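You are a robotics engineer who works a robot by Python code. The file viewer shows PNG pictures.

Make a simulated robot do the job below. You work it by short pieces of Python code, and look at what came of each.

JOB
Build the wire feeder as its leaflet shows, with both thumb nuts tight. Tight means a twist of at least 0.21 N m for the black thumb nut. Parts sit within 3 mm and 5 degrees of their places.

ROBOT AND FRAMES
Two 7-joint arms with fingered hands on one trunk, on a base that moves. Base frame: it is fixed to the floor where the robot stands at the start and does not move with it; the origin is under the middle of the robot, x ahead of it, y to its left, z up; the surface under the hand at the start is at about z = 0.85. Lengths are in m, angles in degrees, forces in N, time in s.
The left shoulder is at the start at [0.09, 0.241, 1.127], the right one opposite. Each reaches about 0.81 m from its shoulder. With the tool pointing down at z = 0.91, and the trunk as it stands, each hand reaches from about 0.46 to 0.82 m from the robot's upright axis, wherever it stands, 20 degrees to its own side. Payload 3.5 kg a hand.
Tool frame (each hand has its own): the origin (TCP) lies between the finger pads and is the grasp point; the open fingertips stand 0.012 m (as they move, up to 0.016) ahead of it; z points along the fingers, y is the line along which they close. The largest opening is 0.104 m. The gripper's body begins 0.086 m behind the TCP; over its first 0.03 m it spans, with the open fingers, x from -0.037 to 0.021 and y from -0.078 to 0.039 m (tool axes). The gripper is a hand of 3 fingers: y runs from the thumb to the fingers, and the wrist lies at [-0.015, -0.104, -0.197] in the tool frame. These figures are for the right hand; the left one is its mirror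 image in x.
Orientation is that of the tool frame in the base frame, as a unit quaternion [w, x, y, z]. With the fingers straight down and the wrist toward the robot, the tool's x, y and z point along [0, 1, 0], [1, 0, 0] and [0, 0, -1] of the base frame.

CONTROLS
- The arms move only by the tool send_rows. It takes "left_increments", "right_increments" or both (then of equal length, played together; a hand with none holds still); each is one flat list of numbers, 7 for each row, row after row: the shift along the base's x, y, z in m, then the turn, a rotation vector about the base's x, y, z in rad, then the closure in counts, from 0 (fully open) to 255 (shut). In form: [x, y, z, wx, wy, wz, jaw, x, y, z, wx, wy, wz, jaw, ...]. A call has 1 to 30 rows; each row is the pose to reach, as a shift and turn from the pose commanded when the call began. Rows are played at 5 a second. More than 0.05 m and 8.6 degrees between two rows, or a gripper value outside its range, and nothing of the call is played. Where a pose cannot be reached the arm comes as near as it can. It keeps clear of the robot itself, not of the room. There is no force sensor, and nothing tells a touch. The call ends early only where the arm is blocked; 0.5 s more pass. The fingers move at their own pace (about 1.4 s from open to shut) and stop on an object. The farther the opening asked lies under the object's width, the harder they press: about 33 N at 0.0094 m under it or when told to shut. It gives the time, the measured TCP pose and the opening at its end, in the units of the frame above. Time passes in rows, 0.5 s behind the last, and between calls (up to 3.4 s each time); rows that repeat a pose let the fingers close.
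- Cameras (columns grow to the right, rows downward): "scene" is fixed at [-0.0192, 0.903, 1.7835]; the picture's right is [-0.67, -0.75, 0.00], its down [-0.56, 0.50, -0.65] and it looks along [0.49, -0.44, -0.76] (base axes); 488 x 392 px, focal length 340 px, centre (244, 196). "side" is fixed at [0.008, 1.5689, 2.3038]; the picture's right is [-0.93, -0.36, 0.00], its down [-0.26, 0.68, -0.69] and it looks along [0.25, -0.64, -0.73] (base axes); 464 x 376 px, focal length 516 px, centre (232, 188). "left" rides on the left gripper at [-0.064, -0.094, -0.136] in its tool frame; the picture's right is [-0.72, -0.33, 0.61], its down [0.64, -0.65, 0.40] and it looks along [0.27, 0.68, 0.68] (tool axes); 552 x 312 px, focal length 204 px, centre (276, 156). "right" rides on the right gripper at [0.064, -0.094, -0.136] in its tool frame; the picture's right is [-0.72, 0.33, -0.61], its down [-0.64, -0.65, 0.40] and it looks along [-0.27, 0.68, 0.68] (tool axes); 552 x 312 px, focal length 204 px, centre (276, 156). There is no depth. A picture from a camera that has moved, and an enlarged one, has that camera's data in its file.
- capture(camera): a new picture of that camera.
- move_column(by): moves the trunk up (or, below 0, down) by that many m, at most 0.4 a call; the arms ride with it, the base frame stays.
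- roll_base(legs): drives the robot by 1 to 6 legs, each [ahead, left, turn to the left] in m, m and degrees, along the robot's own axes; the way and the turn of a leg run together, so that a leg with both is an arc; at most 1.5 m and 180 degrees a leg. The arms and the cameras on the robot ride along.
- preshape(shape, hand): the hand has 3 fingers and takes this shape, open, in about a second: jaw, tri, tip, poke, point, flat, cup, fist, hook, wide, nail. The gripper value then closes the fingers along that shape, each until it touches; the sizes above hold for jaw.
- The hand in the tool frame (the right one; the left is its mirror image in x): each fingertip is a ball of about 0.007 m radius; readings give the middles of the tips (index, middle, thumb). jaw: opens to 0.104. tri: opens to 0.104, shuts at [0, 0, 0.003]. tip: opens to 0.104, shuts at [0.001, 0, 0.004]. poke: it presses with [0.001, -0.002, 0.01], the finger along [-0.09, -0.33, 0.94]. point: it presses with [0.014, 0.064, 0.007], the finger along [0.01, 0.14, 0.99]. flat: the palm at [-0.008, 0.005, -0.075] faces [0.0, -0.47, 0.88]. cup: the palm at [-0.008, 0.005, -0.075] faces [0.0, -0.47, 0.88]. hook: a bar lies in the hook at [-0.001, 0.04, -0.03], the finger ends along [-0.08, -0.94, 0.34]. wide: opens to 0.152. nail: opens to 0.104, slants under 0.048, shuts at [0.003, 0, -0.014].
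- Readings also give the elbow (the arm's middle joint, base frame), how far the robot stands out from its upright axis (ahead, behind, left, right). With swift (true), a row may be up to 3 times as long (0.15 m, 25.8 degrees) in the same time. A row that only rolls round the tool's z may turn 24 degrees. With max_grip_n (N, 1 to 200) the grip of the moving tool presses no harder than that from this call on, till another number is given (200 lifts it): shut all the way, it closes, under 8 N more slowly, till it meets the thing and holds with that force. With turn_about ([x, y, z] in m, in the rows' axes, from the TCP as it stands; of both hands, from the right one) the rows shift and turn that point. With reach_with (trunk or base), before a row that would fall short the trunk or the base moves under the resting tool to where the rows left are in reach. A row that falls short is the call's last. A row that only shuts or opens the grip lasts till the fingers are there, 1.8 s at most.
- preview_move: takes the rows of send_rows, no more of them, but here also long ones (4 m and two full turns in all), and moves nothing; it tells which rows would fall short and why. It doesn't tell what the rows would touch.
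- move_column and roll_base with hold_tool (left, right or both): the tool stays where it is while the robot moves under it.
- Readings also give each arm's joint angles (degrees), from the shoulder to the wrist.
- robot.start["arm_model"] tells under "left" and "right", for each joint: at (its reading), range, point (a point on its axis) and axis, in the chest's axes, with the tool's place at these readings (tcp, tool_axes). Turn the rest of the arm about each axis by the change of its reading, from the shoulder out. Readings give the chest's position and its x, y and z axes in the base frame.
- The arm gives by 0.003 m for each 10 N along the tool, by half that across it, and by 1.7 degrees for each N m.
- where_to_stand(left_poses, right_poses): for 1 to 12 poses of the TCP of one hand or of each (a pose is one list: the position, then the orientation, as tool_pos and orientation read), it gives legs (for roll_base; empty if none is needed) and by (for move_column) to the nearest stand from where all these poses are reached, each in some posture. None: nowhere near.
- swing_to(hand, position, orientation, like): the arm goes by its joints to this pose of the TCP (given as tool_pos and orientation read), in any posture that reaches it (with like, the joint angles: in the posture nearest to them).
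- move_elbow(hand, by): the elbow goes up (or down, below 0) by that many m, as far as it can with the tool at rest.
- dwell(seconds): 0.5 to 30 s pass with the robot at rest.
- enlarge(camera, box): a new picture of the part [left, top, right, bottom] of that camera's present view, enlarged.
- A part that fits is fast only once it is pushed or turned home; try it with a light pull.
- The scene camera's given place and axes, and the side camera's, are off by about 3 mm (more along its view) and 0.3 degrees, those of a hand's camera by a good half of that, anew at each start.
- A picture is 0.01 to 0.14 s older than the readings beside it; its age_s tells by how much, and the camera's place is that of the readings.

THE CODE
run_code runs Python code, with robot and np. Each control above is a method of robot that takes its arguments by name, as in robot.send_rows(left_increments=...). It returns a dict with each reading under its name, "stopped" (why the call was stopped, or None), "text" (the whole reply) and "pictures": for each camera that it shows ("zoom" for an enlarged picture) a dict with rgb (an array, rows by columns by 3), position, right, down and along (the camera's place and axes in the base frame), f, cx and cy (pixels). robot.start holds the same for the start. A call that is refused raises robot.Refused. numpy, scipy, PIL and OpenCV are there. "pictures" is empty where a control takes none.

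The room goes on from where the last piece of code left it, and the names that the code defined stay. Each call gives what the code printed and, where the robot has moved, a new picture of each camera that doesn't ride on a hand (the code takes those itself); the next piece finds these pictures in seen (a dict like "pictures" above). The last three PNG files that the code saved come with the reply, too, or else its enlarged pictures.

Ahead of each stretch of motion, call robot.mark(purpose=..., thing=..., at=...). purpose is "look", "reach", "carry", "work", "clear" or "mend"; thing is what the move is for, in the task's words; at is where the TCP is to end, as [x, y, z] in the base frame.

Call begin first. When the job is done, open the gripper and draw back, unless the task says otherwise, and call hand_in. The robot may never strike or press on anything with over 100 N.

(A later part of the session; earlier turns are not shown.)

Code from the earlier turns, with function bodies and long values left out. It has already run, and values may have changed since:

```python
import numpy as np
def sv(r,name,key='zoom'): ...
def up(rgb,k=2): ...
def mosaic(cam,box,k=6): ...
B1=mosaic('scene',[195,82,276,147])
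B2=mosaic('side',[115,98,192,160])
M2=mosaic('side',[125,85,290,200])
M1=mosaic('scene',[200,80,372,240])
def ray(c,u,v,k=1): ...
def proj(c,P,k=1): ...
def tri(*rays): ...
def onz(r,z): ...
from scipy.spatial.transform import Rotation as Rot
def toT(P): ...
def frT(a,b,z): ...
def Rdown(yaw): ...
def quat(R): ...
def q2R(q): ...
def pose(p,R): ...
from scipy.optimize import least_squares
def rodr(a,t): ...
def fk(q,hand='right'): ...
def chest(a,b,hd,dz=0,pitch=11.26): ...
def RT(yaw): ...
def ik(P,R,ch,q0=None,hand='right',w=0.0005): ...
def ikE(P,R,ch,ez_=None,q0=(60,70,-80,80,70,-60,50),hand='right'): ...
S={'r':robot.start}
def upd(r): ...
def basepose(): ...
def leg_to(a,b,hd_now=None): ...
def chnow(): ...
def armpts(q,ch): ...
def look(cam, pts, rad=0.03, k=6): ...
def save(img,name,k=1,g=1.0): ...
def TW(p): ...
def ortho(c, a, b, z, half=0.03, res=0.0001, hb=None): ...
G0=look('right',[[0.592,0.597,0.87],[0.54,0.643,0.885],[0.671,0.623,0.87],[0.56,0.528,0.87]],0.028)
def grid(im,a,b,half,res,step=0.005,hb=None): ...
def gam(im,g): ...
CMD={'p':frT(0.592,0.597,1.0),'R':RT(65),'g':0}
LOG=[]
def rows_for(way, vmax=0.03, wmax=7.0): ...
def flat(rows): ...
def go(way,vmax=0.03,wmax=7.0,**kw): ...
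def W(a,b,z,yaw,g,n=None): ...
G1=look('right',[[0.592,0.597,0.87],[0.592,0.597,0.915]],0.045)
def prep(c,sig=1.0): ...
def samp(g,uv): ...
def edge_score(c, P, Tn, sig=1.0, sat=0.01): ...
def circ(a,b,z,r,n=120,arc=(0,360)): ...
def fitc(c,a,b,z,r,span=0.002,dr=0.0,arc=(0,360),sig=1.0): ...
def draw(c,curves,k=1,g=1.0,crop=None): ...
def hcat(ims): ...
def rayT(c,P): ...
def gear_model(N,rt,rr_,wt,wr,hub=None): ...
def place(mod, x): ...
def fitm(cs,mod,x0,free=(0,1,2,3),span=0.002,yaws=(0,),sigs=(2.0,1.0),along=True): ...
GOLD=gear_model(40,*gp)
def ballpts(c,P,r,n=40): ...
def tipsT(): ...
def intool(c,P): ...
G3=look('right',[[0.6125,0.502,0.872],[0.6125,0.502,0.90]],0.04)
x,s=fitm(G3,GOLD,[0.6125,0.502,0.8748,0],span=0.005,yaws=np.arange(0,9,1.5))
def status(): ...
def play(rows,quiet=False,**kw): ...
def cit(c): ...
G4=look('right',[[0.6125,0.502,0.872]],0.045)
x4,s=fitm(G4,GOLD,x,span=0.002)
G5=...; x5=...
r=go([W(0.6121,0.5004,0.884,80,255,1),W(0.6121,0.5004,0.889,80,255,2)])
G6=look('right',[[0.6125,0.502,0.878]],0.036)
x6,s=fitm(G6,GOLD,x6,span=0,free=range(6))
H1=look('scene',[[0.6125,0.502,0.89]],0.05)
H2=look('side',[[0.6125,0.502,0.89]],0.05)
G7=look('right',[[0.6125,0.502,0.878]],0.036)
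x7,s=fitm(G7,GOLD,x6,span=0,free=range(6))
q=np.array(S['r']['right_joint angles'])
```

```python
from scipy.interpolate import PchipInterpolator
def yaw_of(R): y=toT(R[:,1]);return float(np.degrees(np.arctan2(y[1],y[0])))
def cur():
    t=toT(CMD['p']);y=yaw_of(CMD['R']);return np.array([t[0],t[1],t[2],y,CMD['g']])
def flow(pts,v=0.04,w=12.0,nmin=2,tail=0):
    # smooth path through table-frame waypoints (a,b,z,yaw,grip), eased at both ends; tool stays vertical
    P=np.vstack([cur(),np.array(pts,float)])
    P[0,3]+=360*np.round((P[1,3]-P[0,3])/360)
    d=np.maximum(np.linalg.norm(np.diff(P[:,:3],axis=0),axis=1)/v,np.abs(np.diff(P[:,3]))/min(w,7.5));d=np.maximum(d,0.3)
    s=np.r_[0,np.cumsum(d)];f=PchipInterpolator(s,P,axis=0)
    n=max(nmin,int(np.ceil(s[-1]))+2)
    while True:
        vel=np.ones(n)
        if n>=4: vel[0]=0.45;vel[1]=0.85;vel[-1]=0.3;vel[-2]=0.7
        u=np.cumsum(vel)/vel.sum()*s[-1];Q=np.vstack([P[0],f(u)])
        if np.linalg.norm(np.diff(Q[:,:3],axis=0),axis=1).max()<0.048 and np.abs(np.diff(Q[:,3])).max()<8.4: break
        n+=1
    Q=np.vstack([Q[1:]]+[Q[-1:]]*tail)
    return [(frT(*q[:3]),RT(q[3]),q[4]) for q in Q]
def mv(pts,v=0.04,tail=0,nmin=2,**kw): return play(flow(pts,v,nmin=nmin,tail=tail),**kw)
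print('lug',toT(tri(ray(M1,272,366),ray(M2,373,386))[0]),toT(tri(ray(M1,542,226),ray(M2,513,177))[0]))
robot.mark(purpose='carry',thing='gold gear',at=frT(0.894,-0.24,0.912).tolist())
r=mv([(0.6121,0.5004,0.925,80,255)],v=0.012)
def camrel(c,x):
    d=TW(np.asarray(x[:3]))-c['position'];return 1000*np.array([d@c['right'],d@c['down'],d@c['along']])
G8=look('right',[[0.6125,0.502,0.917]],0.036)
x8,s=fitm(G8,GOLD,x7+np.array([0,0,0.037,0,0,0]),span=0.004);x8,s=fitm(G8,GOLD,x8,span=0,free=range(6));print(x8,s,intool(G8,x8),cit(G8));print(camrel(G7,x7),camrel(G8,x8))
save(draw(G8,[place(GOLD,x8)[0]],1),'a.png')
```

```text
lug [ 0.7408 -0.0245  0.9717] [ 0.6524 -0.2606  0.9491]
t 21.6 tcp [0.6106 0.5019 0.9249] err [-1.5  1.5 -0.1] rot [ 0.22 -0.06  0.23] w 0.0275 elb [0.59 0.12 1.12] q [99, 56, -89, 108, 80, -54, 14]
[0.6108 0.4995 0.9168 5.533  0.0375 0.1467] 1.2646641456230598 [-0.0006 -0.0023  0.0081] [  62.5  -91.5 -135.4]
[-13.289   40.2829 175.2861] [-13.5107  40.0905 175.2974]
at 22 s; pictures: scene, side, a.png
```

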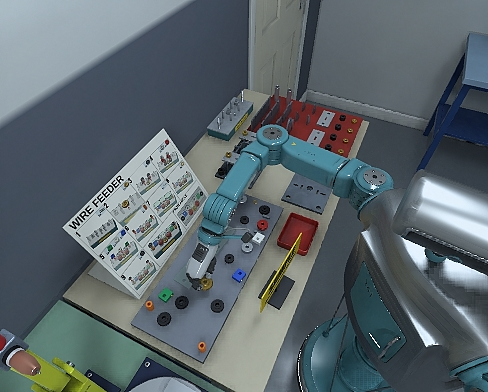

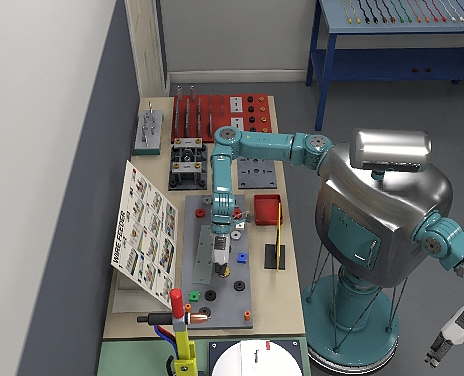

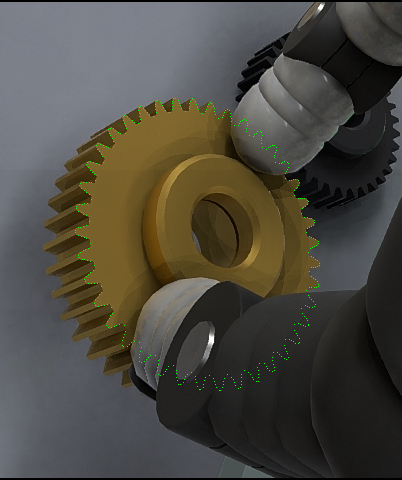

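```python
r=upd(robot.dwell(seconds=1.5));status()
G9=look('right',[[0.6125,0.502,0.917]],0.036)
x9,s=fitm(G9,GOLD,x8,span=0.001);x9,s=fitm(G9,GOLD,x9,span=0,free=range(6));print(x9,s,intool(G9,x9),cit(G9));print(camrel(G8,x8),camrel(G9,x9))
save(draw(G9,[place(GOLD,x9)[0]],0.5),'a.png')
```

```text
t 23.1 tcp [0.6106 0.5018 0.9245] err [-1.5  1.4 -0.5] rot [ 0.22 -0.06  0.23] w 0.0275 elb [0.59 0.12 1.12] q [99, 56, -89, 108, 80, -54, 14]
[ 0.6108  0.4992  0.9166  5.5406 -0.028   0.221 ] 1.2469683095402344 [-0.0007 -0.0025  0.0079] [  62.4  -91.5 -135.5]
[-13.5107  40.0905 175.2974] [-13.4918  40.0482 175.1052]
at 23 s; pictures: scene, side, a.png
```

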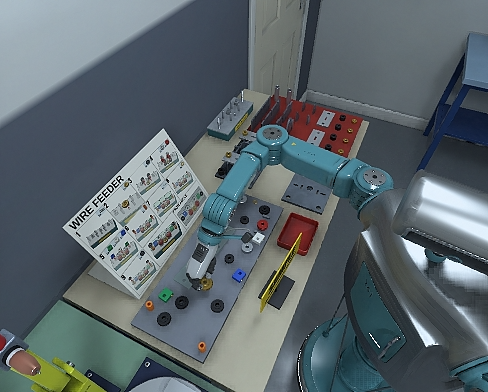

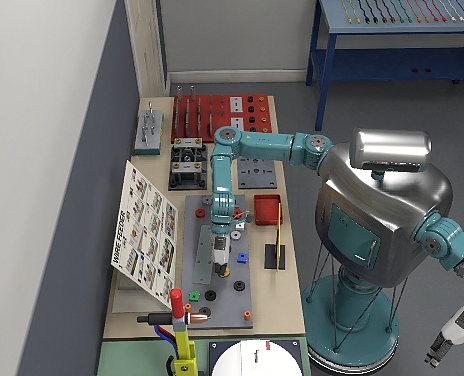

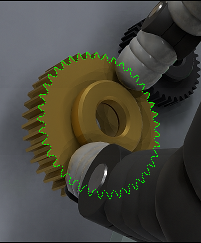

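```python
def roll_to(a,b,**kw):
    r0=S['r'];e=np.array(r0['right_tool_pos'])-CMD['p'];eR=q2R(r0['right_orientation'])@CMD['R'].T
    r=upd(robot.roll_base(legs=[leg_to(a,b)],**kw))
    dh=r['robot x, y, heading'][2]-r0['robot x, y, heading'][2]
    CMD['p']=np.array(r['right_tool_pos'])-e
    CMD['R']=RT(yaw_of(CMD['R'])+yaw_of(q2R(r['right_orientation']))-yaw_of(q2R(r0['right_orientation'])))
    print('base',np.round(basepose(),3),'dh',round(dh,2),'cmd',cur(),{k:v for k,v in r.items() if k not in robot.start and k!='pictures' and 'allow a turn' not in k})
    if r.get('stopped'): raise RuntimeError('stopped')
    return r
mv([(0.6121,0.47,0.99,72,255),(0.615,0.42,1.015,62,255)],v=0.03)
roll_to(0.145,-0.10)
rows=flow([(0.80,-0.13,1.015,55,255),(0.894,-0.238,0.99,50,255),(0.894,-0.238,0.972,50,255)],v=0.035)
print(robot.preview_move(right_increments=flat(rows))['text'])
```

```text
t 25.0 tcp [0.6156 0.4202 1.0147] err [ 0.6  0.2 -0.3] rot [ 0.11 -0.3  -0.02] w 0.0275 elb [0.56 0.05 1.15] q [113, 70, -86, 121, 82, -69, 32]
base [ 0.14  -0.101 39.9  ] dh 0.2 cmd [  0.6919   0.0179   1.015   62.1142 255.    ] {}
every row is in reach
right fingertips at the last pose, as now bent (base frame): [[0.919, 0.137, 0.969], [0.924, 0.117, 1.03], [0.91, 0.102, 0.97]]
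at 28 s; pictures: scene, side
```

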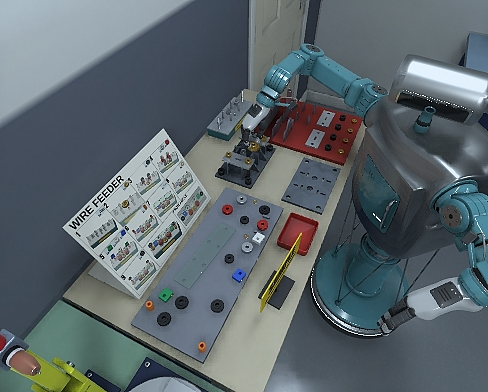

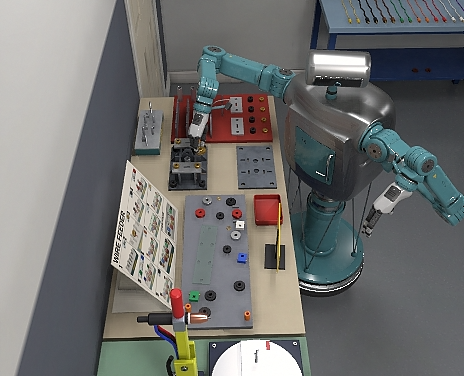

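```python
play(rows)
F1=look('right',[[0.912,-0.12,0.93],[0.912,-0.36,0.93],[0.894,-0.24,0.90],[0.894,-0.24,0.97]],0.05)
print(cit(F1),F1['rgb'].shape)
x,s=fitm(F1,GOLD,toT(F1['tcp']+F1['R']@intool(G9,x9)),span=0.003,yaws=np.arange(0,9,1.5));x,s=fitm(F1,GOLD,x,span=0,free=range(6));print(x,s,intool(F1,x),camrel(F1,x))
save(F1,'a.png')
```

```text
t 31.2 tcp [ 0.8933 -0.2351  0.9728] err [-0.7  2.9  0.8] rot [0.06 0.1  0.11] w 0.0275 elb [ 0.58 -0.44  1.13] q [101, 89, -81, 79, 102, -64, -23]
[  64.2  -92.9 -135. ] (1380, 858, 3)
[ 0.8903 -0.2371  0.9644  2.6664 -0.6704 -0.7606] 1.0592290935391364 [ 0.001  -0.0035  0.0084] [-13.7357  39.9651 175.3948]
at 31 s; pictures: scene, side, a.png
```

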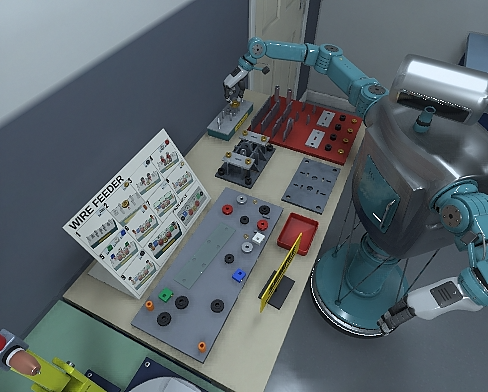

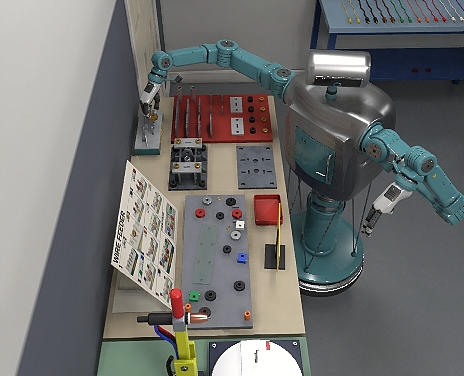

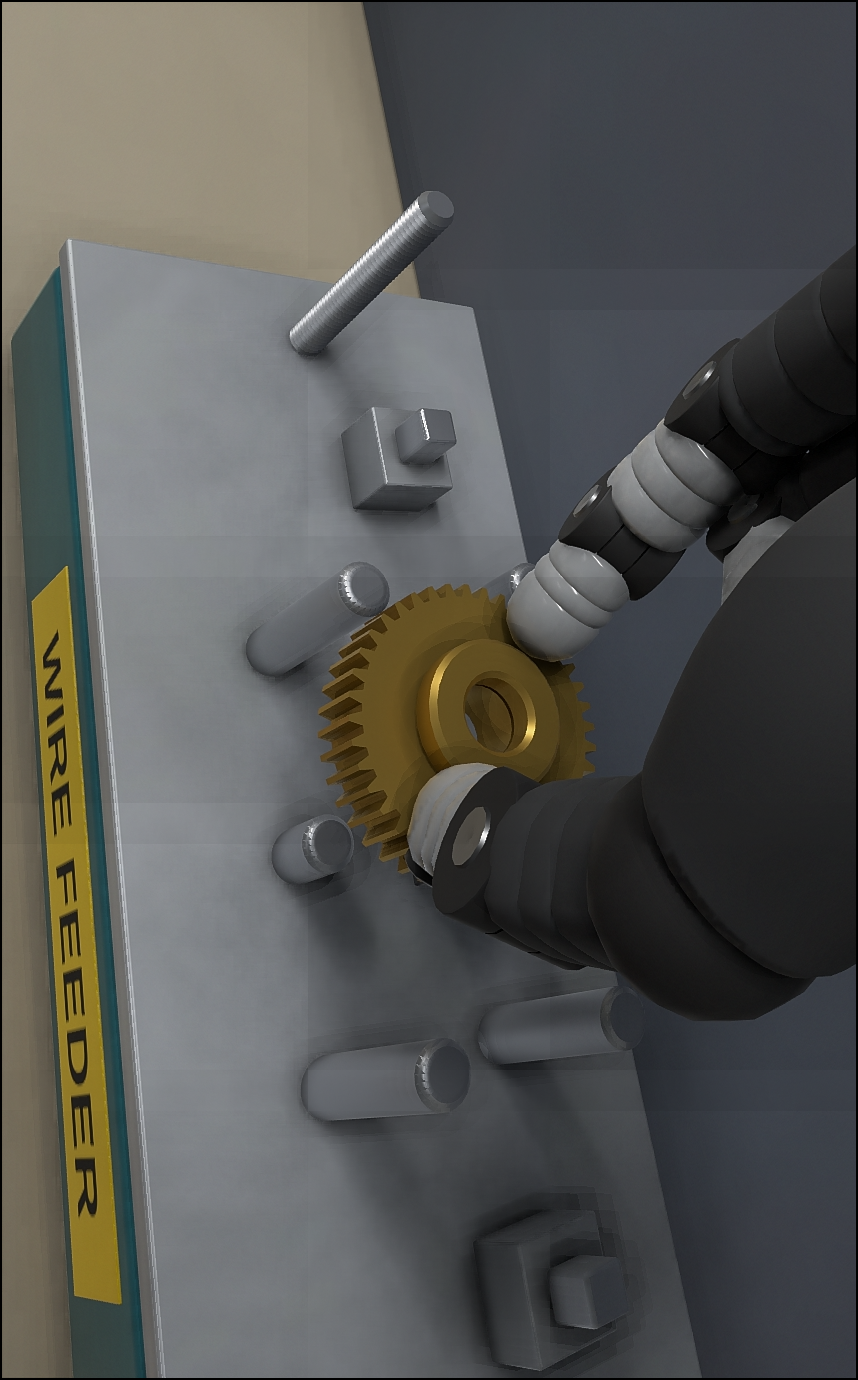

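```python
FP=dict(L=0.125,Wd=0.05,px=0.018,py=0.038,ph=0.040,ch=0.014,pr=0.005,cf=0.0012,sy=0.109,sh=0.058,sr=0.004,gx=0.0135,gy=0.077,pw=0.009,pz=0.016,gw=0.004,gz=0.027,x0=0.0)
def seg(p0,p1,step=0.0008,trim=0.0005):
    p0=np.array(p0,float);p1=np.array(p1,float);L=np.linalg.norm(p1-p0);t=(p1-p0)/L
    n=max(2,int(round(L/step)) if step<1 else int(step));s=np.linspace(trim,L-trim,n)[:,None]
    return p0+s*t,np.repeat(t[None],n,0)
def cat(L): return np.vstack([l[0] for l in L]),np.vstack([l[1] for l in L])
def cyl(cx,cy,z0,z1,r,cam,cf=0.0,base=True,nside=24,top=True):
    d=cam[:2]-np.array([cx,cy]);D=np.linalg.norm(d);a0=np.degrees(np.arctan2(d[1],d[0]));h=np.degrees(np.arccos(min(r/D,1)))
    L=[]
    for sg in (1,-1):
        t=np.radians(a0+sg*h);x,y=cx+r*np.cos(t),cy+r*np.sin(t)
        if z1-cf-z0>0.002: L.append(seg([x,y,z0],[x,y,z1-cf],nside))
    if top:
        L.append(circ(cx,cy,z1,r-cf,40))
        if cf: L.append(circ(cx,cy,z1-cf,r,24,(a0-h-10,a0+h+10)))
    if base: L.append(circ(cx,cy,z0,r,20,(a0-h,a0+h)))
    return cat(L)
def box(cx,cy,z0,z1,hx,hy,cam,n=10,base=True):
    C=[(cx+hx,cy+hy),(cx-hx,cy+hy),(cx-hx,cy-hy),(cx+hx,cy-hy)];vis=[cam[1]>cy+hy,cam[0]<cx-hx,cam[1]<cy-hy,cam[0]>cx+hx];L=[]
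    for i in range(4):
        p,q_=C[i],C[(i+1)%4];L.append(seg([*p,z1],[*q_,z1],n))
        if vis[i] and base:L.append(seg([*p,z0],[*q_,z0],n))
        if (vis[i] or vis[i-1]) and z1-z0>0.002:L.append(seg([*p,z0],[*p,z1],n))
    return cat(L)
def Rx(x): return Rot.from_rotvec(np.radians([x[4],x[5],0])).as_matrix()@Rot.from_euler('z',x[3],degrees=True).as_matrix()
def camloc(c,x): return Rx(x).T@(toT(c['position'])-np.asarray(x[:3]))
def feeder_parts(cam,F):
    o={}
    for nm,sx,sy in [('NL',-1,1),('NR',-1,-1),('FL',1,1),('FR',1,-1)]: o[nm]=cyl(sx*F['px'],sy*F['py'],0,F['ph'],F['pr'],cam,F['cf'])
    o['C']=cyl(-F['px'],0,0,F['ch'],F['pr'],cam,F['cf'],nside=8)
    for nm,s in [('SL',1),('SR',-1)]: o[nm]=cyl(0,s*F['sy'],0,F['sh'],F['sr'],cam,0.0008,nside=30)
    for nm,s in [('L',1),('M',0),('R',-1)]:
        o['ped'+nm]=box(F['gx'],s*F['gy'],0,F['pz'],F['pw'],F['pw'],cam);o['peg'+nm]=box(F['gx'],s*F['gy'],F['pz'],F['gz'],F['gw'],F['gw'],cam,n=6)
    w,l,x0=F['Wd'],F['L'],F['x0']
    o['plate']=cat([seg([x0-w,-l,0],[x0-w,l,0],80),seg([x0+w,-l,0],[x0+w,l,0],80),seg([x0-w,l,0],[x0+w,l,0],50),seg([x0-w,-l,0],[x0+w,-l,0],50)])
    return o
def feeder_model(c,x,F=None,skip=()):
    o=feeder_parts(camloc(c,x),F or FP);return cat([v for k,v in o.items() if k not in skip])
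loc=np.array([[-.05,.125,0],[.05,.125,0],[-.018,.038,.04],[-.018,0,.014],[-.018,-.038,.04],[0,.109,.058],[0,.109,0],[.0135,.077,.027]])
pix=np.array([[68,239],[473,307],[367,587],[328,843],[443,1073],[436,208],[307,338],[438,426]])
s=least_squares(lambda x:(proj(F1,TW(loc@Rx(x).T+x[:3]))-pix).ravel(),[0.912,-0.24,0.897,0,0,0],x_scale=[.001,.001,.001,.3,.3,.3])
print(s.x,np.round(s.fun,1));xF=s.x
save(draw(F1,[place(feeder_model(F1,xF),xF)[0]],1),'a.png')
```

```text
[ 0.9139 -0.2438  0.8924  0.3184  0.9179 -0.8486] [-0.7  2.5  0.3 -0.5 -0.3  3.3 -0.7 -1.2 -1.1 -1.6  3.5 -4.4 -4.2  2.1  3.4  0.4]
at 31 s; pictures: a.png
```

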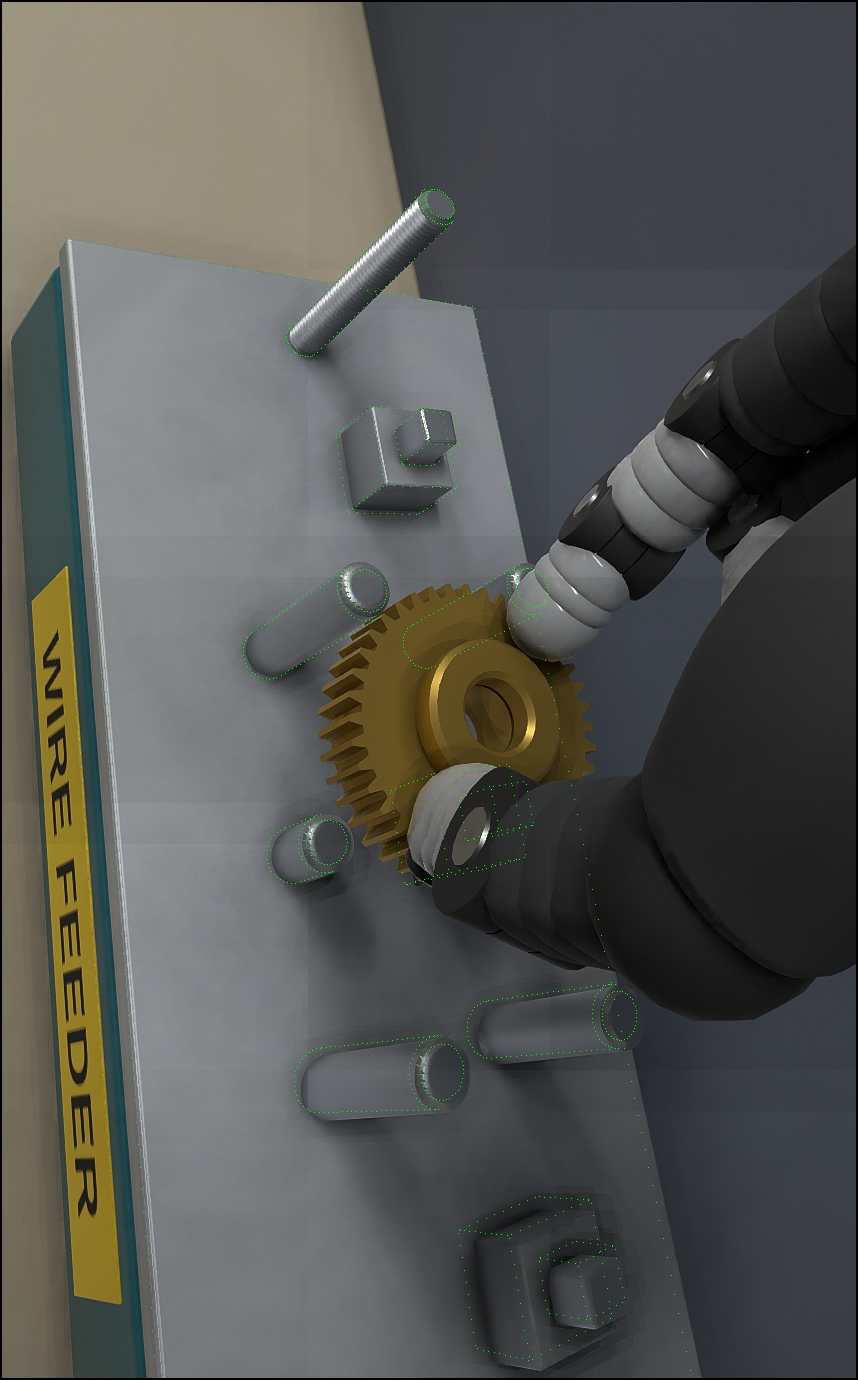

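```python
def icp(fn,u0,wins=(6,4,3,2,2),sig=1.0,prior=None,thr=0.006):
    # fn(u) -> list of (camera, points, tangents); u scaled so that 1 is about 1 mm or 1 degree
    u=np.array(u0,float)
    for w in wins:
        tg=[]
        for c,P,T in fn(u):
            uv=proj(c,TW(P));t=proj(c,TW(P+1e-4*T))-uv;t/=np.linalg.norm(t,axis=1,keepdims=True)+1e-12;n=np.stack([t[:,1],-t[:,0]],1)
            ww=w*(1 if c['f']<1500 else 0.5)+0.5
            ds=np.arange(-ww,ww+0.01,0.25);g=samp(prep(c,sig),uv[:,None]+ds[None,:,None]*n[:,None])
            gn=np.linalg.norm(g[...,:3]*n[:,None,0:1]+g[...,3:]*n[:,None,1:2],axis=-1);gt=np.linalg.norm(g[...,:3]*t[:,None,0:1]+g[...,3:]*t[:,None,1:2],axis=-1)
            pk=np.zeros_like(gn,bool);pk[:,1:-1]=(gn[:,1:-1]>gn[:,:-2])&(gn[:,1:-1]>=gn[:,2:])
            sc=np.where(pk&(gn>2*gt)&(gn>thr),np.sqrt(gn)*np.exp(-0.5*(ds/ww)**2),0);i=sc.argmax(1);ok=sc.max(1)>0
            wt=np.where(ok,np.minimum(gn[np.arange(len(i)),i]/0.02,1)**0.5,0)
            tg.append((uv+ds[i][:,None]*n,n,wt))
        def res(v):
            o=[((proj(c,TW(P))-q_)*n).sum(1)*wt for (c,P,T),(q_,n,wt) in zip(fn(v),tg)]
            if prior is not None:o.append(prior(v))
            return np.concatenate(o)
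        s=least_squares(res,u,loss='cauchy',f_scale=max(0.5,w/3),diff_step=None,max_nfev=8);u=s.x
    wt=np.concatenate([t[2] for t in tg]);r_=s.fun[:len(wt)][wt>0]
    return u,(round(float(np.mean(np.abs(s.fun[:len(wt)])[wt>0]<0.8)*np.mean(wt>0)),2),round(float(np.median(np.abs(r_))),2))
SC=np.array([1e-3,1e-3,1e-3,1,1,1])
keys=['L','Wd','px','ph','ch','pr','cf','sy','sh','gx','gy','pw','pz','gw','gz','x0']
def fnall(u):
    F=dict(FP);F.update({k:FP[k]+v*1e-3 for k,v in zip(keys,u[18:])});o=[]
    for i,(c,x0_) in enumerate([(F1,xF),(B1,xB1),(B2,xB2)]):
        x=x0_+u[6*i:6*i+6]*SC;o.append((c,*place(feeder_model(c,x,F,skip=('pedM','pegM','FL') if i==0 else ()),x)))
    return o
xB1,s1=fitm(B1,feeder_model(B1,[0.9125,-0.24,0.895,0,0,0]),[0.9125,-0.24,0.895],span=0.006,free=range(6))
xB2,s2=fitm(B2,feeder_model(B2,[0.9125,-0.24,0.895,0,0,0]),[0.9125,-0.24,0.895],span=0.006,free=range(6));print(xB1,s1,xB2,s2)
FP['ph']=0.039;FP['pz']=0.015;FP['ch']=0.013
u,qual=icp(fnall,np.zeros(18+len(keys)),wins=(12,10,8,6,4,3,2,2),prior=lambda v:np.r_[v[18:]*0.5,v[:18]*0.1])
print(qual);print({k:round(FP[k]*1e3+v,2) for k,v in zip(keys,u[18:])})
print(xF+u[:6]*SC,xB1+u[6:12]*SC,xB2+u[12:18]*SC)
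o=fnall(u);save(draw(F1,[o[0][1]],1)[150:],'a.png');save(hcat([draw(B1,[o[1][1]],2,crop=10),draw(B2,[o[2][1]],2,crop=10)]),'b.png')
```

```text
[ 0.9184 -0.2536  0.8899 -0.1354 -0.4132 -0.6443] 1.119428087811843 [ 0.9131 -0.2394  0.8904  0.265  -0.7565 -0.6016] 1.0701898175439108
(0.61, 0.26)
{'L': np.float64(124.57), 'Wd': np.float64(49.48), 'px': np.float64(18.16), 'ph': np.float64(36.76), 'ch': np.float64(12.26), 'pr': np.float64(4.97), 'cf': np.float64(0.0), 'sy': np.float64(107.91), 'sh': np.float64(55.84), 'gx': np.float64(13.37), 'gy': np.float64(76.95), 'pw': np.float64(8.68), 'pz': np.float64(13.83), 'gw': np.float64(3.69), 'gz': np.float64(25.06), 'x0': np.float64(-0.41)}
[ 0.9122 -0.2448  0.8975  0.0896 -0.206  -0.298 ] [ 0.9091 -0.2366  0.9046  0.1577  0.1599 -0.3548] [ 0.9108 -0.2274  0.9027  0.228   0.2703 -0.0631]
at 31 s; pictures: a.png, b.png
```

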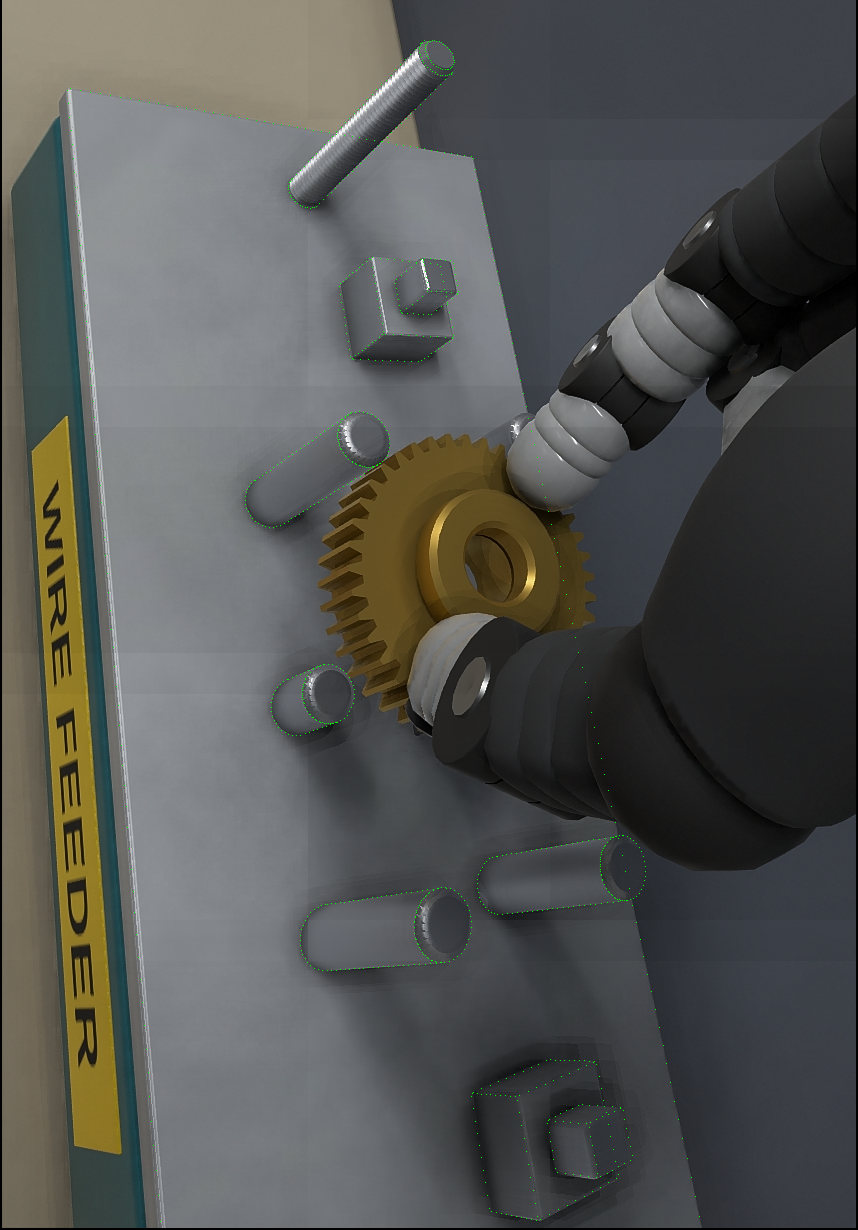

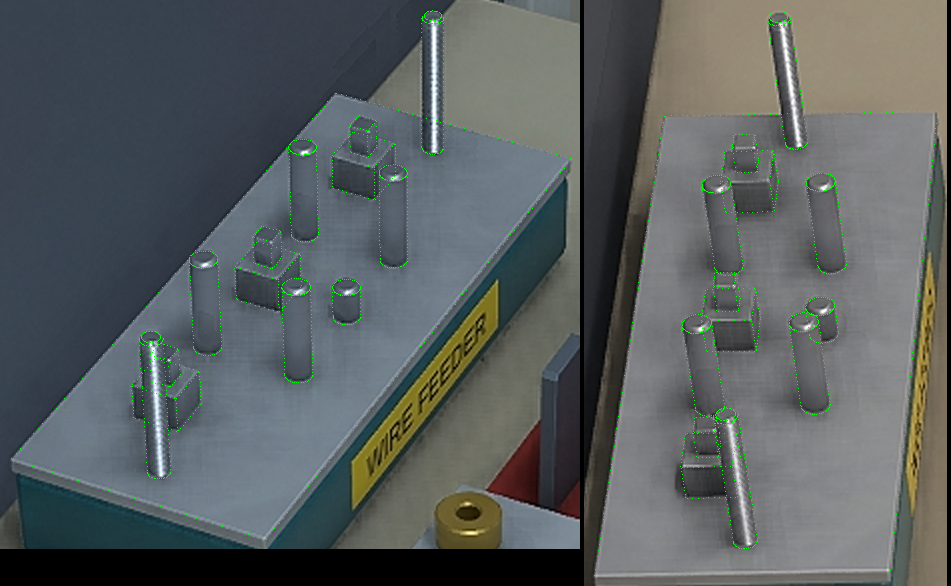

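```python
FP.update({k:FP[k]+v*1e-3 for k,v in zip(keys,u[18:])});FP['cf']=0.0012;FP['ph']+=0.0012;FP['ch']+=0.0012
xF=xF+u[:6]*SC
def fit_feeder(c,x0,skip=(),wins=(12,8,6,4,3,2,2),extra=None):
    x0=np.array(x0,float)
    def fn(v):
        x=x0+v*SC;m=feeder_model(c,x,skip=skip)
        if extra: m=cat([m]+[e(camloc(c,x)) for e in extra])
        return [(c,*place(m,x))]
    v,ql=icp(fn,np.zeros(6),wins,prior=lambda v:np.r_[v[:3]*0.05,v[3:]*0.3]);return x0+v*SC,ql
def fit_part(c,modf,x0,wins=(4,3,2,2),tiltw=0.2):
    x0=np.array(list(x0)+[0]*(6-len(x0)),float)
    def fn(v):
        x=x0+v*SC;return [(c,*place(modf(camloc(c,x)) if callable(modf) else modf,x))]
    v,ql=icp(fn,np.zeros(6),wins,prior=lambda v:np.r_[v[:4]*0.05,(x0[4:]+v[4:])*tiltw]);return x0+v*SC,ql
def gearf(G,th=0.009):
    def f(cam):
        a0=np.degrees(np.arctan2(cam[1],cam[0]))
        return cat([G,circ(0,0,0.0051,0.0061,60),circ(0,0,0.0042,0.0053,40,(a0+70,a0+290))])
    return f
def inF(xf,x,off=(0,0,0)):
    P=np.asarray(x[:3])+Rx(x)@np.array(off);R=Rx(xf).T@Rx(x)
    return np.r_[1000*Rx(xf).T@(P-xf[:3]),np.degrees(np.arctan2(R[1,0],R[0,0])),np.degrees(-R[1,2]),np.degrees(R[0,2])]
xF,ql=fit_feeder(F1,xF,skip=('pedM','pegM','FL'),wins=(4,3,2,2));print(xF,ql)
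xg,ql=fit_part(F1,gearf(GOLD),x);print(xg,ql,inF(xF,xg,(0,0,-0.009)))
def on_tool_x(c,u_,v_,xt):
    o,d=ray(c,u_,v_);o=c['R'].T@(o-c['tcp']);d=c['R'].T@d;return np.round(1000*(o+d*(xt-o[0])/d[0]),1)
print('index DIP',on_tool_x(F1,590,498,0.007),'PIP',on_tool_x(F1,703,378,0.0085),'thumb IP',on_tool_x(F1,470,835,0.009),'mid DIP?',on_tool_x(F1,742,512,-0.003))
H1=look('scene',[[0.894,-0.24,0.99]],0.07);H2=look('side',[[0.894,-0.24,0.99]],0.07)
save(hcat([up(H1['rgb'],2.5),up(H2['rgb'],2.5)]),'a.png')
```

```text
[ 0.9122 -0.2448  0.8975  0.1049 -0.1916 -0.2439] (0.49, 0.49)
[ 0.8901 -0.2372  0.9648  2.701  -0.6796 -0.5354] (0.62, 0.24) [-21.7648   7.3901  58.4013   2.5978  -0.4885  -0.2906]
index DIP [ 7.  29.4 -7.2] PIP [  8.5  41.7 -29.2] thumb IP [  9.  -33.3 -20.3] mid DIP? [ -3.   21.9 -32.7]
at 31 s; pictures: a.png
```

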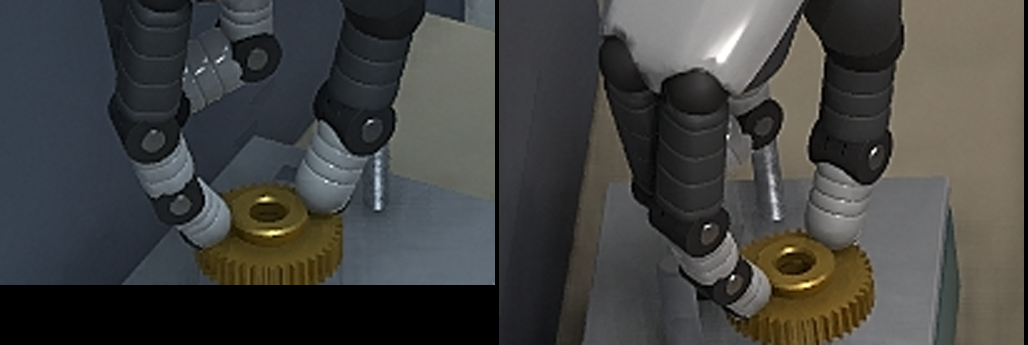

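```python
FCEN=[[0.912,-0.135,0.92],[0.912,-0.34,0.92],[0.87,-0.24,0.90]]
def meas(modf,x_guess,off,skip=(),extra=None,search=None,pts=None,rad=0.04):
    global xF
    t=toT(np.array(S['r']['right_tool_pos']))
    c=look('right',(pts or FCEN)+[t],rad)
    xf,s=fitm(c,feeder_model(c,xF,skip=skip),xF,span=0.003,free=(0,1,2,3),sigs=(2.0,))
    xf,qf=fit_feeder(c,xf,skip=skip,wins=(8,6,4,3,2,2),extra=extra)
    xg=x_guess(c)
    if search is not None:
        xg,s=fitm(c,modf(camloc(c,xg)) if callable(modf) else modf,xg,span=0.0015,yaws=search)
    xg,qg=fit_part(c,modf,xg)
    rel=inF(xf,xg,off)
    print('feeder',xf,qf,'cit',cit(c));print('part in feeder',np.round(rel,2),qg,'camrel',np.round(camrel(c,xg),2))
    c.update(xf=xf,xg=xg,rel=rel,skip=skip,modf=modf);return c
def camR(c): return np.stack([toT(c['right']),toT(c['down']),toT(c['along'])],1)
def held(c0,x0):
    # the held part keeps its pose in the camera
    def g(c):
        D=camR(c)@np.linalg.inv(camR(c0));P=toT(c['position'])+D@(np.asarray(x0[:3])-toT(c0['position']));R=D@Rx(x0)
        return np.r_[P,np.degrees(np.arctan2(R[1,0],R[0,0])),np.degrees(-R[1,2]),np.degrees(R[0,2])]
    return g
def show(c,name='a.png',k=1,g=1.0,crop=None,fe=True):
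    cv=[place(c['modf'](camloc(c,c['xg'])) if callable(c['modf']) else c['modf'],c['xg'])[0]]
    if fe: cv.append(place(feeder_model(c,c['xf'],skip=c['skip']),c['xf'])[0])
    im=draw(c,cv,k,g)
    if crop:
        u_,v_=proj(c,TW(c['xg'][:3]),k).astype(int);im=im[max(0,v_-crop):v_+crop,max(0,u_-crop):u_+crop]
    save(im,name);return im
def aim(c,tx,ty,tz,dyaw=0.0):
    # command that brings the measured point of the part to (tx,ty,tz) mm in the feeder, after a turn of dyaw
    k=cur();d=Rx(c['xf'])@(np.array([tx,ty,tz])-c['rel'][:3])/1000
    o=np.asarray(c['xg'][:3])-toT(c['tcp']);o2=Rot.from_euler('z',dyaw,degrees=True).apply(o)
    p=k[:3]+d-(o2-o);return np.r_[p,k[3]+dyaw,k[4]]
F1.update(xf=xF,xg=xg,rel=inF(xF,xg,(0,0,-0.009)))
PX=FP['px']*1e3
t1=aim(F1,-PX,0,19,10);print(t1)
mv([t1+np.array([0,0,0.02,-2,0]),t1],v=0.012,tail=1)
c=meas(gearf(GOLD),held(F1,xg),(0,0,-0.009),skip=('pedM','pegM','C'),search=(-1.5,0,1.5))
show(c,crop=420);
```

```text
[  0.8974  -0.245    0.9326  60.     255.    ]
t 32.7 tcp [ 0.8972 -0.2433  0.9319] err [-0.2  1.7 -0.7] rot [ 0.05 -0.15  0.03] w 0.0275 elb [ 0.59 -0.43  1.12] q [96, 87, -83, 71, 113, -62, -42]
feeder [ 0.9125 -0.2445  0.8978  0.1173 -0.1159 -0.2525] (0.35, 0.55) cit [  64.5  -93.  -136.2]
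part in feeder [-18.4   -0.81  18.29  12.64  -0.44  -0.7 ] (0.61, 0.24) camrel [-13.73  39.88 175.03]
at 33 s; pictures: scene, side, a.png
```

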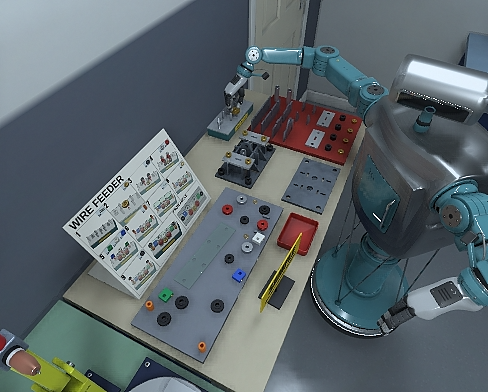

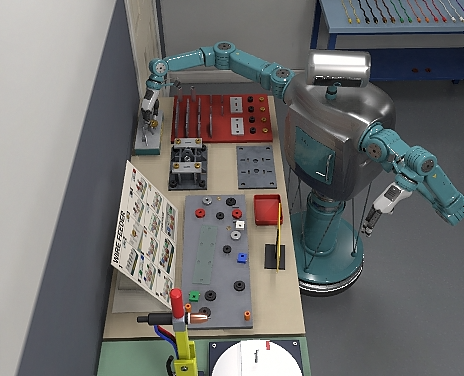

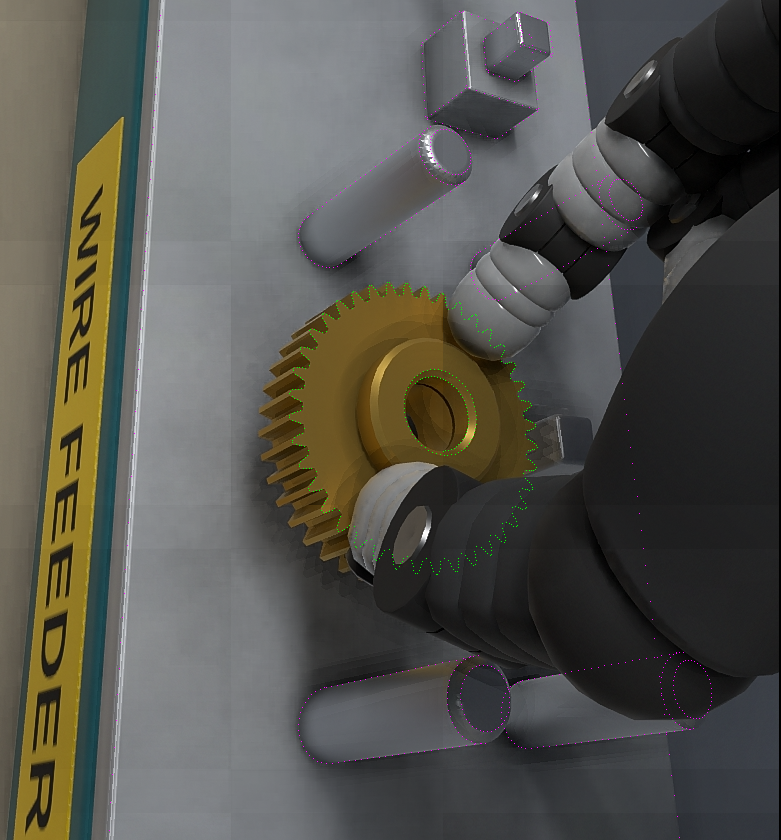

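```python
t1=aim(c,-PX,0,15.5);t2=aim(c,-PX,0,5.0)
go([W(*t1,1),W(*t2,4)])
c2=meas(gearf(GOLD),held(c,c['xg']),(0,0,-0.009),skip=('pedM','pegM','C','FL'),search=(-1.5,0,1.5))
show(c2,crop=330);
```

```text
t 34.0 tcp [ 0.8975 -0.2411  0.9202] err [-0.1  3.1  0.9] rot [ 0.16 -0.2   0.03] w 0.0275 elb [ 0.59 -0.43  1.12] q [94, 87, -84, 71, 115, -60, -43]
feeder [ 0.9124 -0.2455  0.8979  0.1391 -0.1331 -0.3017] (0.36, 0.55) cit [  63.4  -94.6 -135.1]
part in feeder [-17.55   0.13   5.16  12.66  -0.75  -1.4 ] (0.6, 0.25) camrel [-13.72  39.81 175.22]
at 34 s; pictures: scene, side, a.png
```

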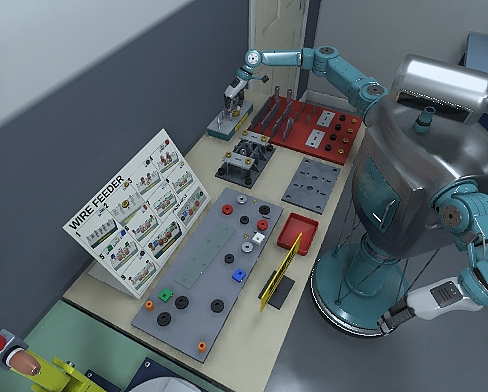

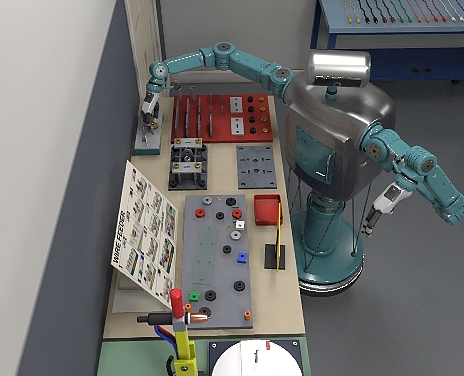

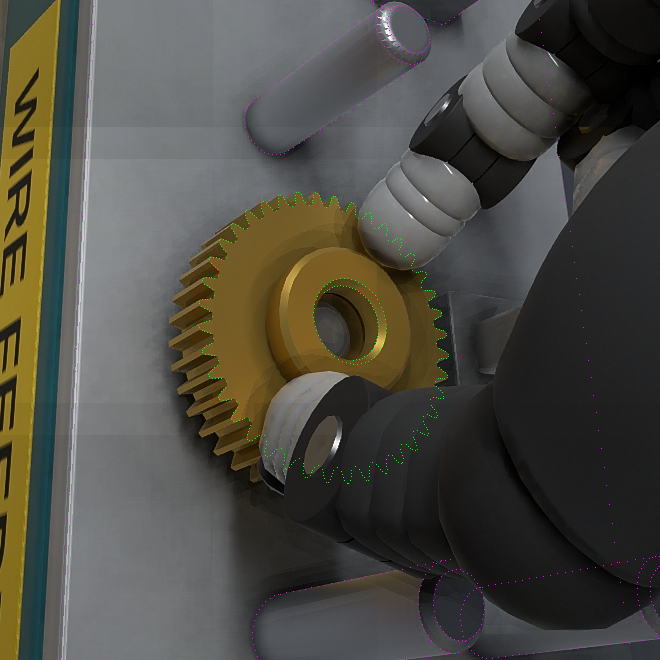

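```python
def gw(w): return float(np.clip(255*(1-w/0.104),0,255))
k=cur();k[2]-=0.0038
go([W(*k,2),W(*k[:4],gw(0.037),1)])
robot.mark(purpose='clear',thing='gold gear',at=frT(k[0],k[1],0.985).tolist())
mv([(k[0],k[1],0.985,k[3],gw(0.037))],v=0.02)
def seated(modf,loc,search=None,skip=(),extra=None,off=(0,0,0),pts=None):
    def g(c):
        return np.r_[xF[:3]+Rx(xF)@(np.array(loc[:3])/1000),loc[3] if len(loc)>3 else 0,xF[4],xF[5]]
    t=toT(np.array(S['r']['right_tool_pos']))
    c=look('right',(pts or FCEN),0.04)
    xf,s=fitm(c,feeder_model(c,xF,skip=skip),xF,span=0.003,free=(0,1,2,3),sigs=(2.0,))
    xf,qf=fit_feeder(c,xf,skip=skip,wins=(8,6,4,3,2,2),extra=extra)
    c.update(xf=xf,skip=skip);print('feeder',xf,qf)
    return refit(c,modf,loc,search,off)
def refit(c,modf,loc,search=None,off=(0,0,0)):
    xf=c['xf'];xg=np.r_[xf[:3]+Rx(xf)@(np.array(loc[:3])/1000),loc[3] if len(loc)>3 else 0,xf[4],xf[5]]
    xg,s=fitm(c,modf(camloc(c,xg)) if callable(modf) else modf,xg,span=0.0012,yaws=search if search is not None else (0,))
    xg,qg=fit_part(c,modf,xg);rel=inF(xf,xg,off);print('part in feeder',np.round(rel,2),qg)
    c.update(xg=xg,rel=rel,modf=modf);return c
c3=seated(gearf(GOLD),(-PX,0,9,0),search=np.arange(0,9,1.5),skip=('C',),off=(0,0,-0.009))
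show(c3,crop=380);
```

```text
t 35.4 tcp [ 0.8985 -0.2427  0.9164] err [0.9 1.5 0.9] rot [ 0.16 -0.2   0.03] w 0.0375 elb [ 0.59 -0.43  1.12] q [94, 87, -84, 71, 115, -59, -44]
t 36.8 tcp [ 0.8978 -0.2435  0.9842] err [ 0.2  0.7 -0.8] rot [ 0.16 -0.2   0.03] w 0.0377 elb [ 0.59 -0.42  1.13] q [100, 86, -77, 70, 108, -71, -39]
feeder [ 0.912  -0.2456  0.8961  0.091  -0.244  -0.2106] (0.45, 0.53)
part in feeder [-17.56   0.41  -1.85   3.15  -0.13   0.29] (0.86, 0.25)
at 37 s; pictures: scene, side, a.png
```

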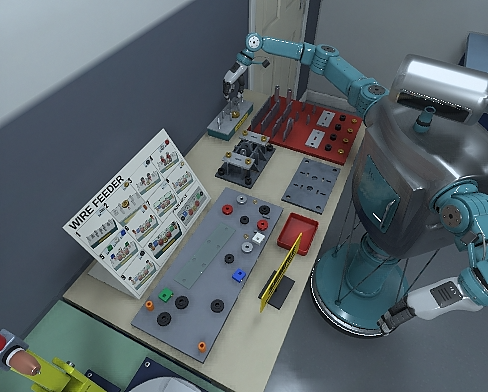

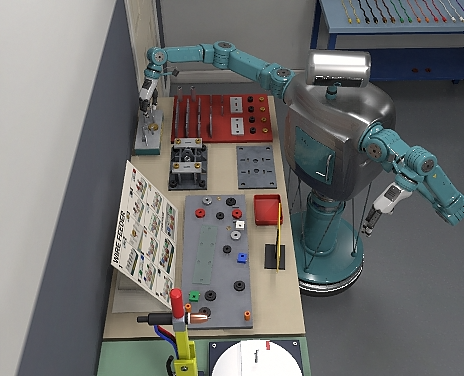

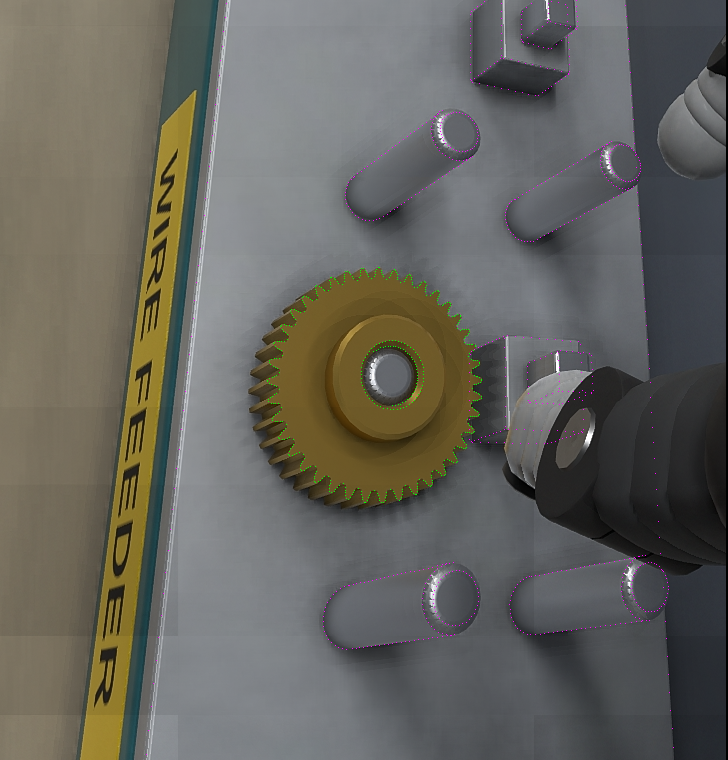

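```python
for k_ in FP: FP[k_]*=1.0075
PX=FP['px']*1e3;PY=FP['py']*1e3
xF,ql=fit_feeder(c3,c3['xf']+np.array([0.0005,0.0003,-0.0018,0,0,0]),skip=('C',),wins=(4,3,2,2));c3['xf']=xF;print(xF,ql)
refit(c3,gearf(GOLD),(-PX,0,9,3),off=(0,0,-0.009));print(PX,PY)
robot.mark(purpose='reach',thing='black gear',at=frT(0.578,0.160,0.883).tolist())
g30=gw(0.031)
rows=flow([(0.86,-0.19,1.01,60,g30),(0.66,0.02,1.012,60,g30),(0.585,0.145,0.975,60,g30),(0.578,0.160,0.915,60,g30)],v=0.045,tail=1)
pv=robot.preview_move(right_increments=flat(rows));print(pv['text'][:80],len(rows))
play(rows)
K1=look('right',[[0.578,0.160,0.872]],0.04);print(cit(K1))
for N in (34,35,36,37):
    xx,s=fitm(K1,gear_model(N,(N+2)/2000,(N-2.1)/2000,0.00072,0.00195),[0.577,0.159,0.875],span=0.004,yaws=np.arange(0,10,1.5));print(N,xx,s)
save(K1,'a.png',g=0.6)
```

```text
[ 0.9128 -0.2453  0.8944  0.0863 -0.2535 -0.2125] (0.46, 0.51)
part in feeder [-18.43   0.05  -0.19   3.15  -0.12   0.29] (0.86, 0.25)
18.299802077168163 38.285
every row is in reach
right fingertips at the last pose, as now bent (base frame 17
t 40.4 tcp [0.5785 0.1636 0.9149] err [ 0.5  3.6 -0.1] rot [ 0.05 -0.15  0.03] w 0.0289 elb [ 0.66 -0.18  1.11] q [98, 38, -89, 121, 54, -74, 68]
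[  64.3  -94.5 -136.5]
34 [0.5756 0.1589 0.8778 4.6808 0.     0.    ] 0.999401452315424
35 [0.5763 0.1596 0.8776 1.2775 0.     0.    ] 1.1532653733014309
36 [0.5777 0.1596 0.8762 5.1813 0.     0.    ] 1.6531546288146057
37 [0.5781 0.159  0.876  8.1189 0.     0.    ] 1.1855433252619345
at 40 s; pictures: scene, side, a.png
```

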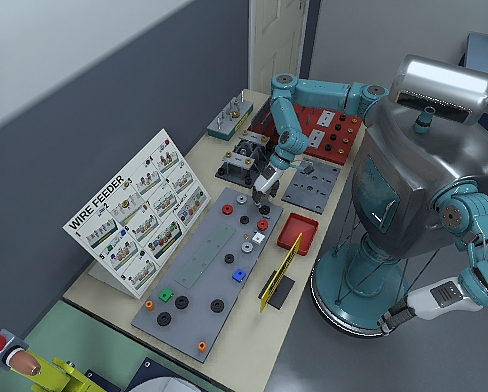

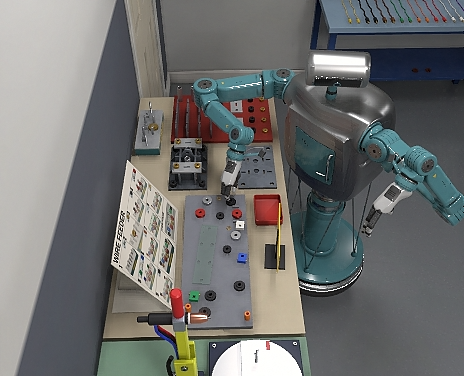

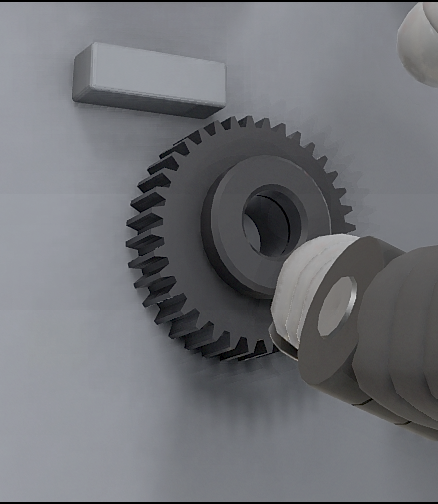

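```python
BLK=gear_model(36,0.019,0.01695,0.00072,0.00195)
MP=np.array([0.0642,-0.0933,-0.1355])
MR=np.mean([np.stack([c_['R'].T@c_[k_] for k_ in('right','down','along')],1) for c_ in (G0,G1,G3,G4,G8,F1,c,c2,c3,K1)],0);u_,_,v_=np.linalg.svd(MR);MR=u_@v_
def tool_of(c,x): return MP*1000+MR@camrel(c,x)
print('gold in hand',tool_of(c2,c2['xg']),tool_of(G5,x5))
def grasp_cmd(c,x,tgt):
    k=cur();d=toT(CMD['R']@(tool_of(c,x)-np.array(tgt)))/1000
    return np.r_[k[:3]+d,k[3],k[4]]
def find(modf,x0,span=0.004,yaws=(0,),rad=0.035,free=(0,1,2,3),wins=(4,3,2,2),tiltw=3):
    c=look('right',[x0[:3]],rad);x0=np.array(list(x0)+[0]*(6-len(x0)),float)
    x,s=fitm(c,modf(camloc(c,x0)) if callable(modf) else modf,x0,span=span,yaws=yaws,free=free)
    x,ql=fit_part(c,modf,x,wins=wins,tiltw=tiltw)
    print('part',x,round(s,2),ql,'in tool',np.round(tool_of(c,x),1),'cit',cit(c))
    c.update(xg=x,modf=modf,ql=ql,s=s);return c
xk,ql=fit_part(K1,gearf(BLK),[0.5777,0.1596,0.8762,5.18],tiltw=3);print(xk,ql,tool_of(K1,xk))
GT=(0.6,-2.5,7.2)
t=grasp_cmd(K1,xk,GT);print(t)
mv([t+np.array([0,0,0.012,0,0]),t],v=0.012)
K2=find(gearf(BLK),xk,span=0.002,yaws=np.arange(0,10,1.5))
show(K2,g=0.6,fe=False);
```

```text
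gold in hand [ 1.4953 -3.9357  7.88  ] [ 0.755  -4.3448  7.4731]
[ 0.5774  0.1595  0.8767  5.0735 -0.2008 -0.0116] (0.69, 0.25) [-1.1111 -3.1137 39.303 ]
[  0.5792   0.1586   0.8829  60.     178.9904]
t 41.7 tcp [0.5785 0.1614 0.8844] err [-0.7  2.8  1.5] rot [ 0.05 -0.15  0.03] w 0.0289 elb [ 0.66 -0.19  1.09] q [94, 38, -91, 121, 48, -72, 69]
part [ 0.5787  0.1597  0.8768  5.0668 -0.1767 -0.1466] 1.36 (0.64, 0.25) in tool [-0.2 -2.   6.6] cit [  63.4  -93.1 -134.2]
at 42 s; pictures: scene, side, a.png
```

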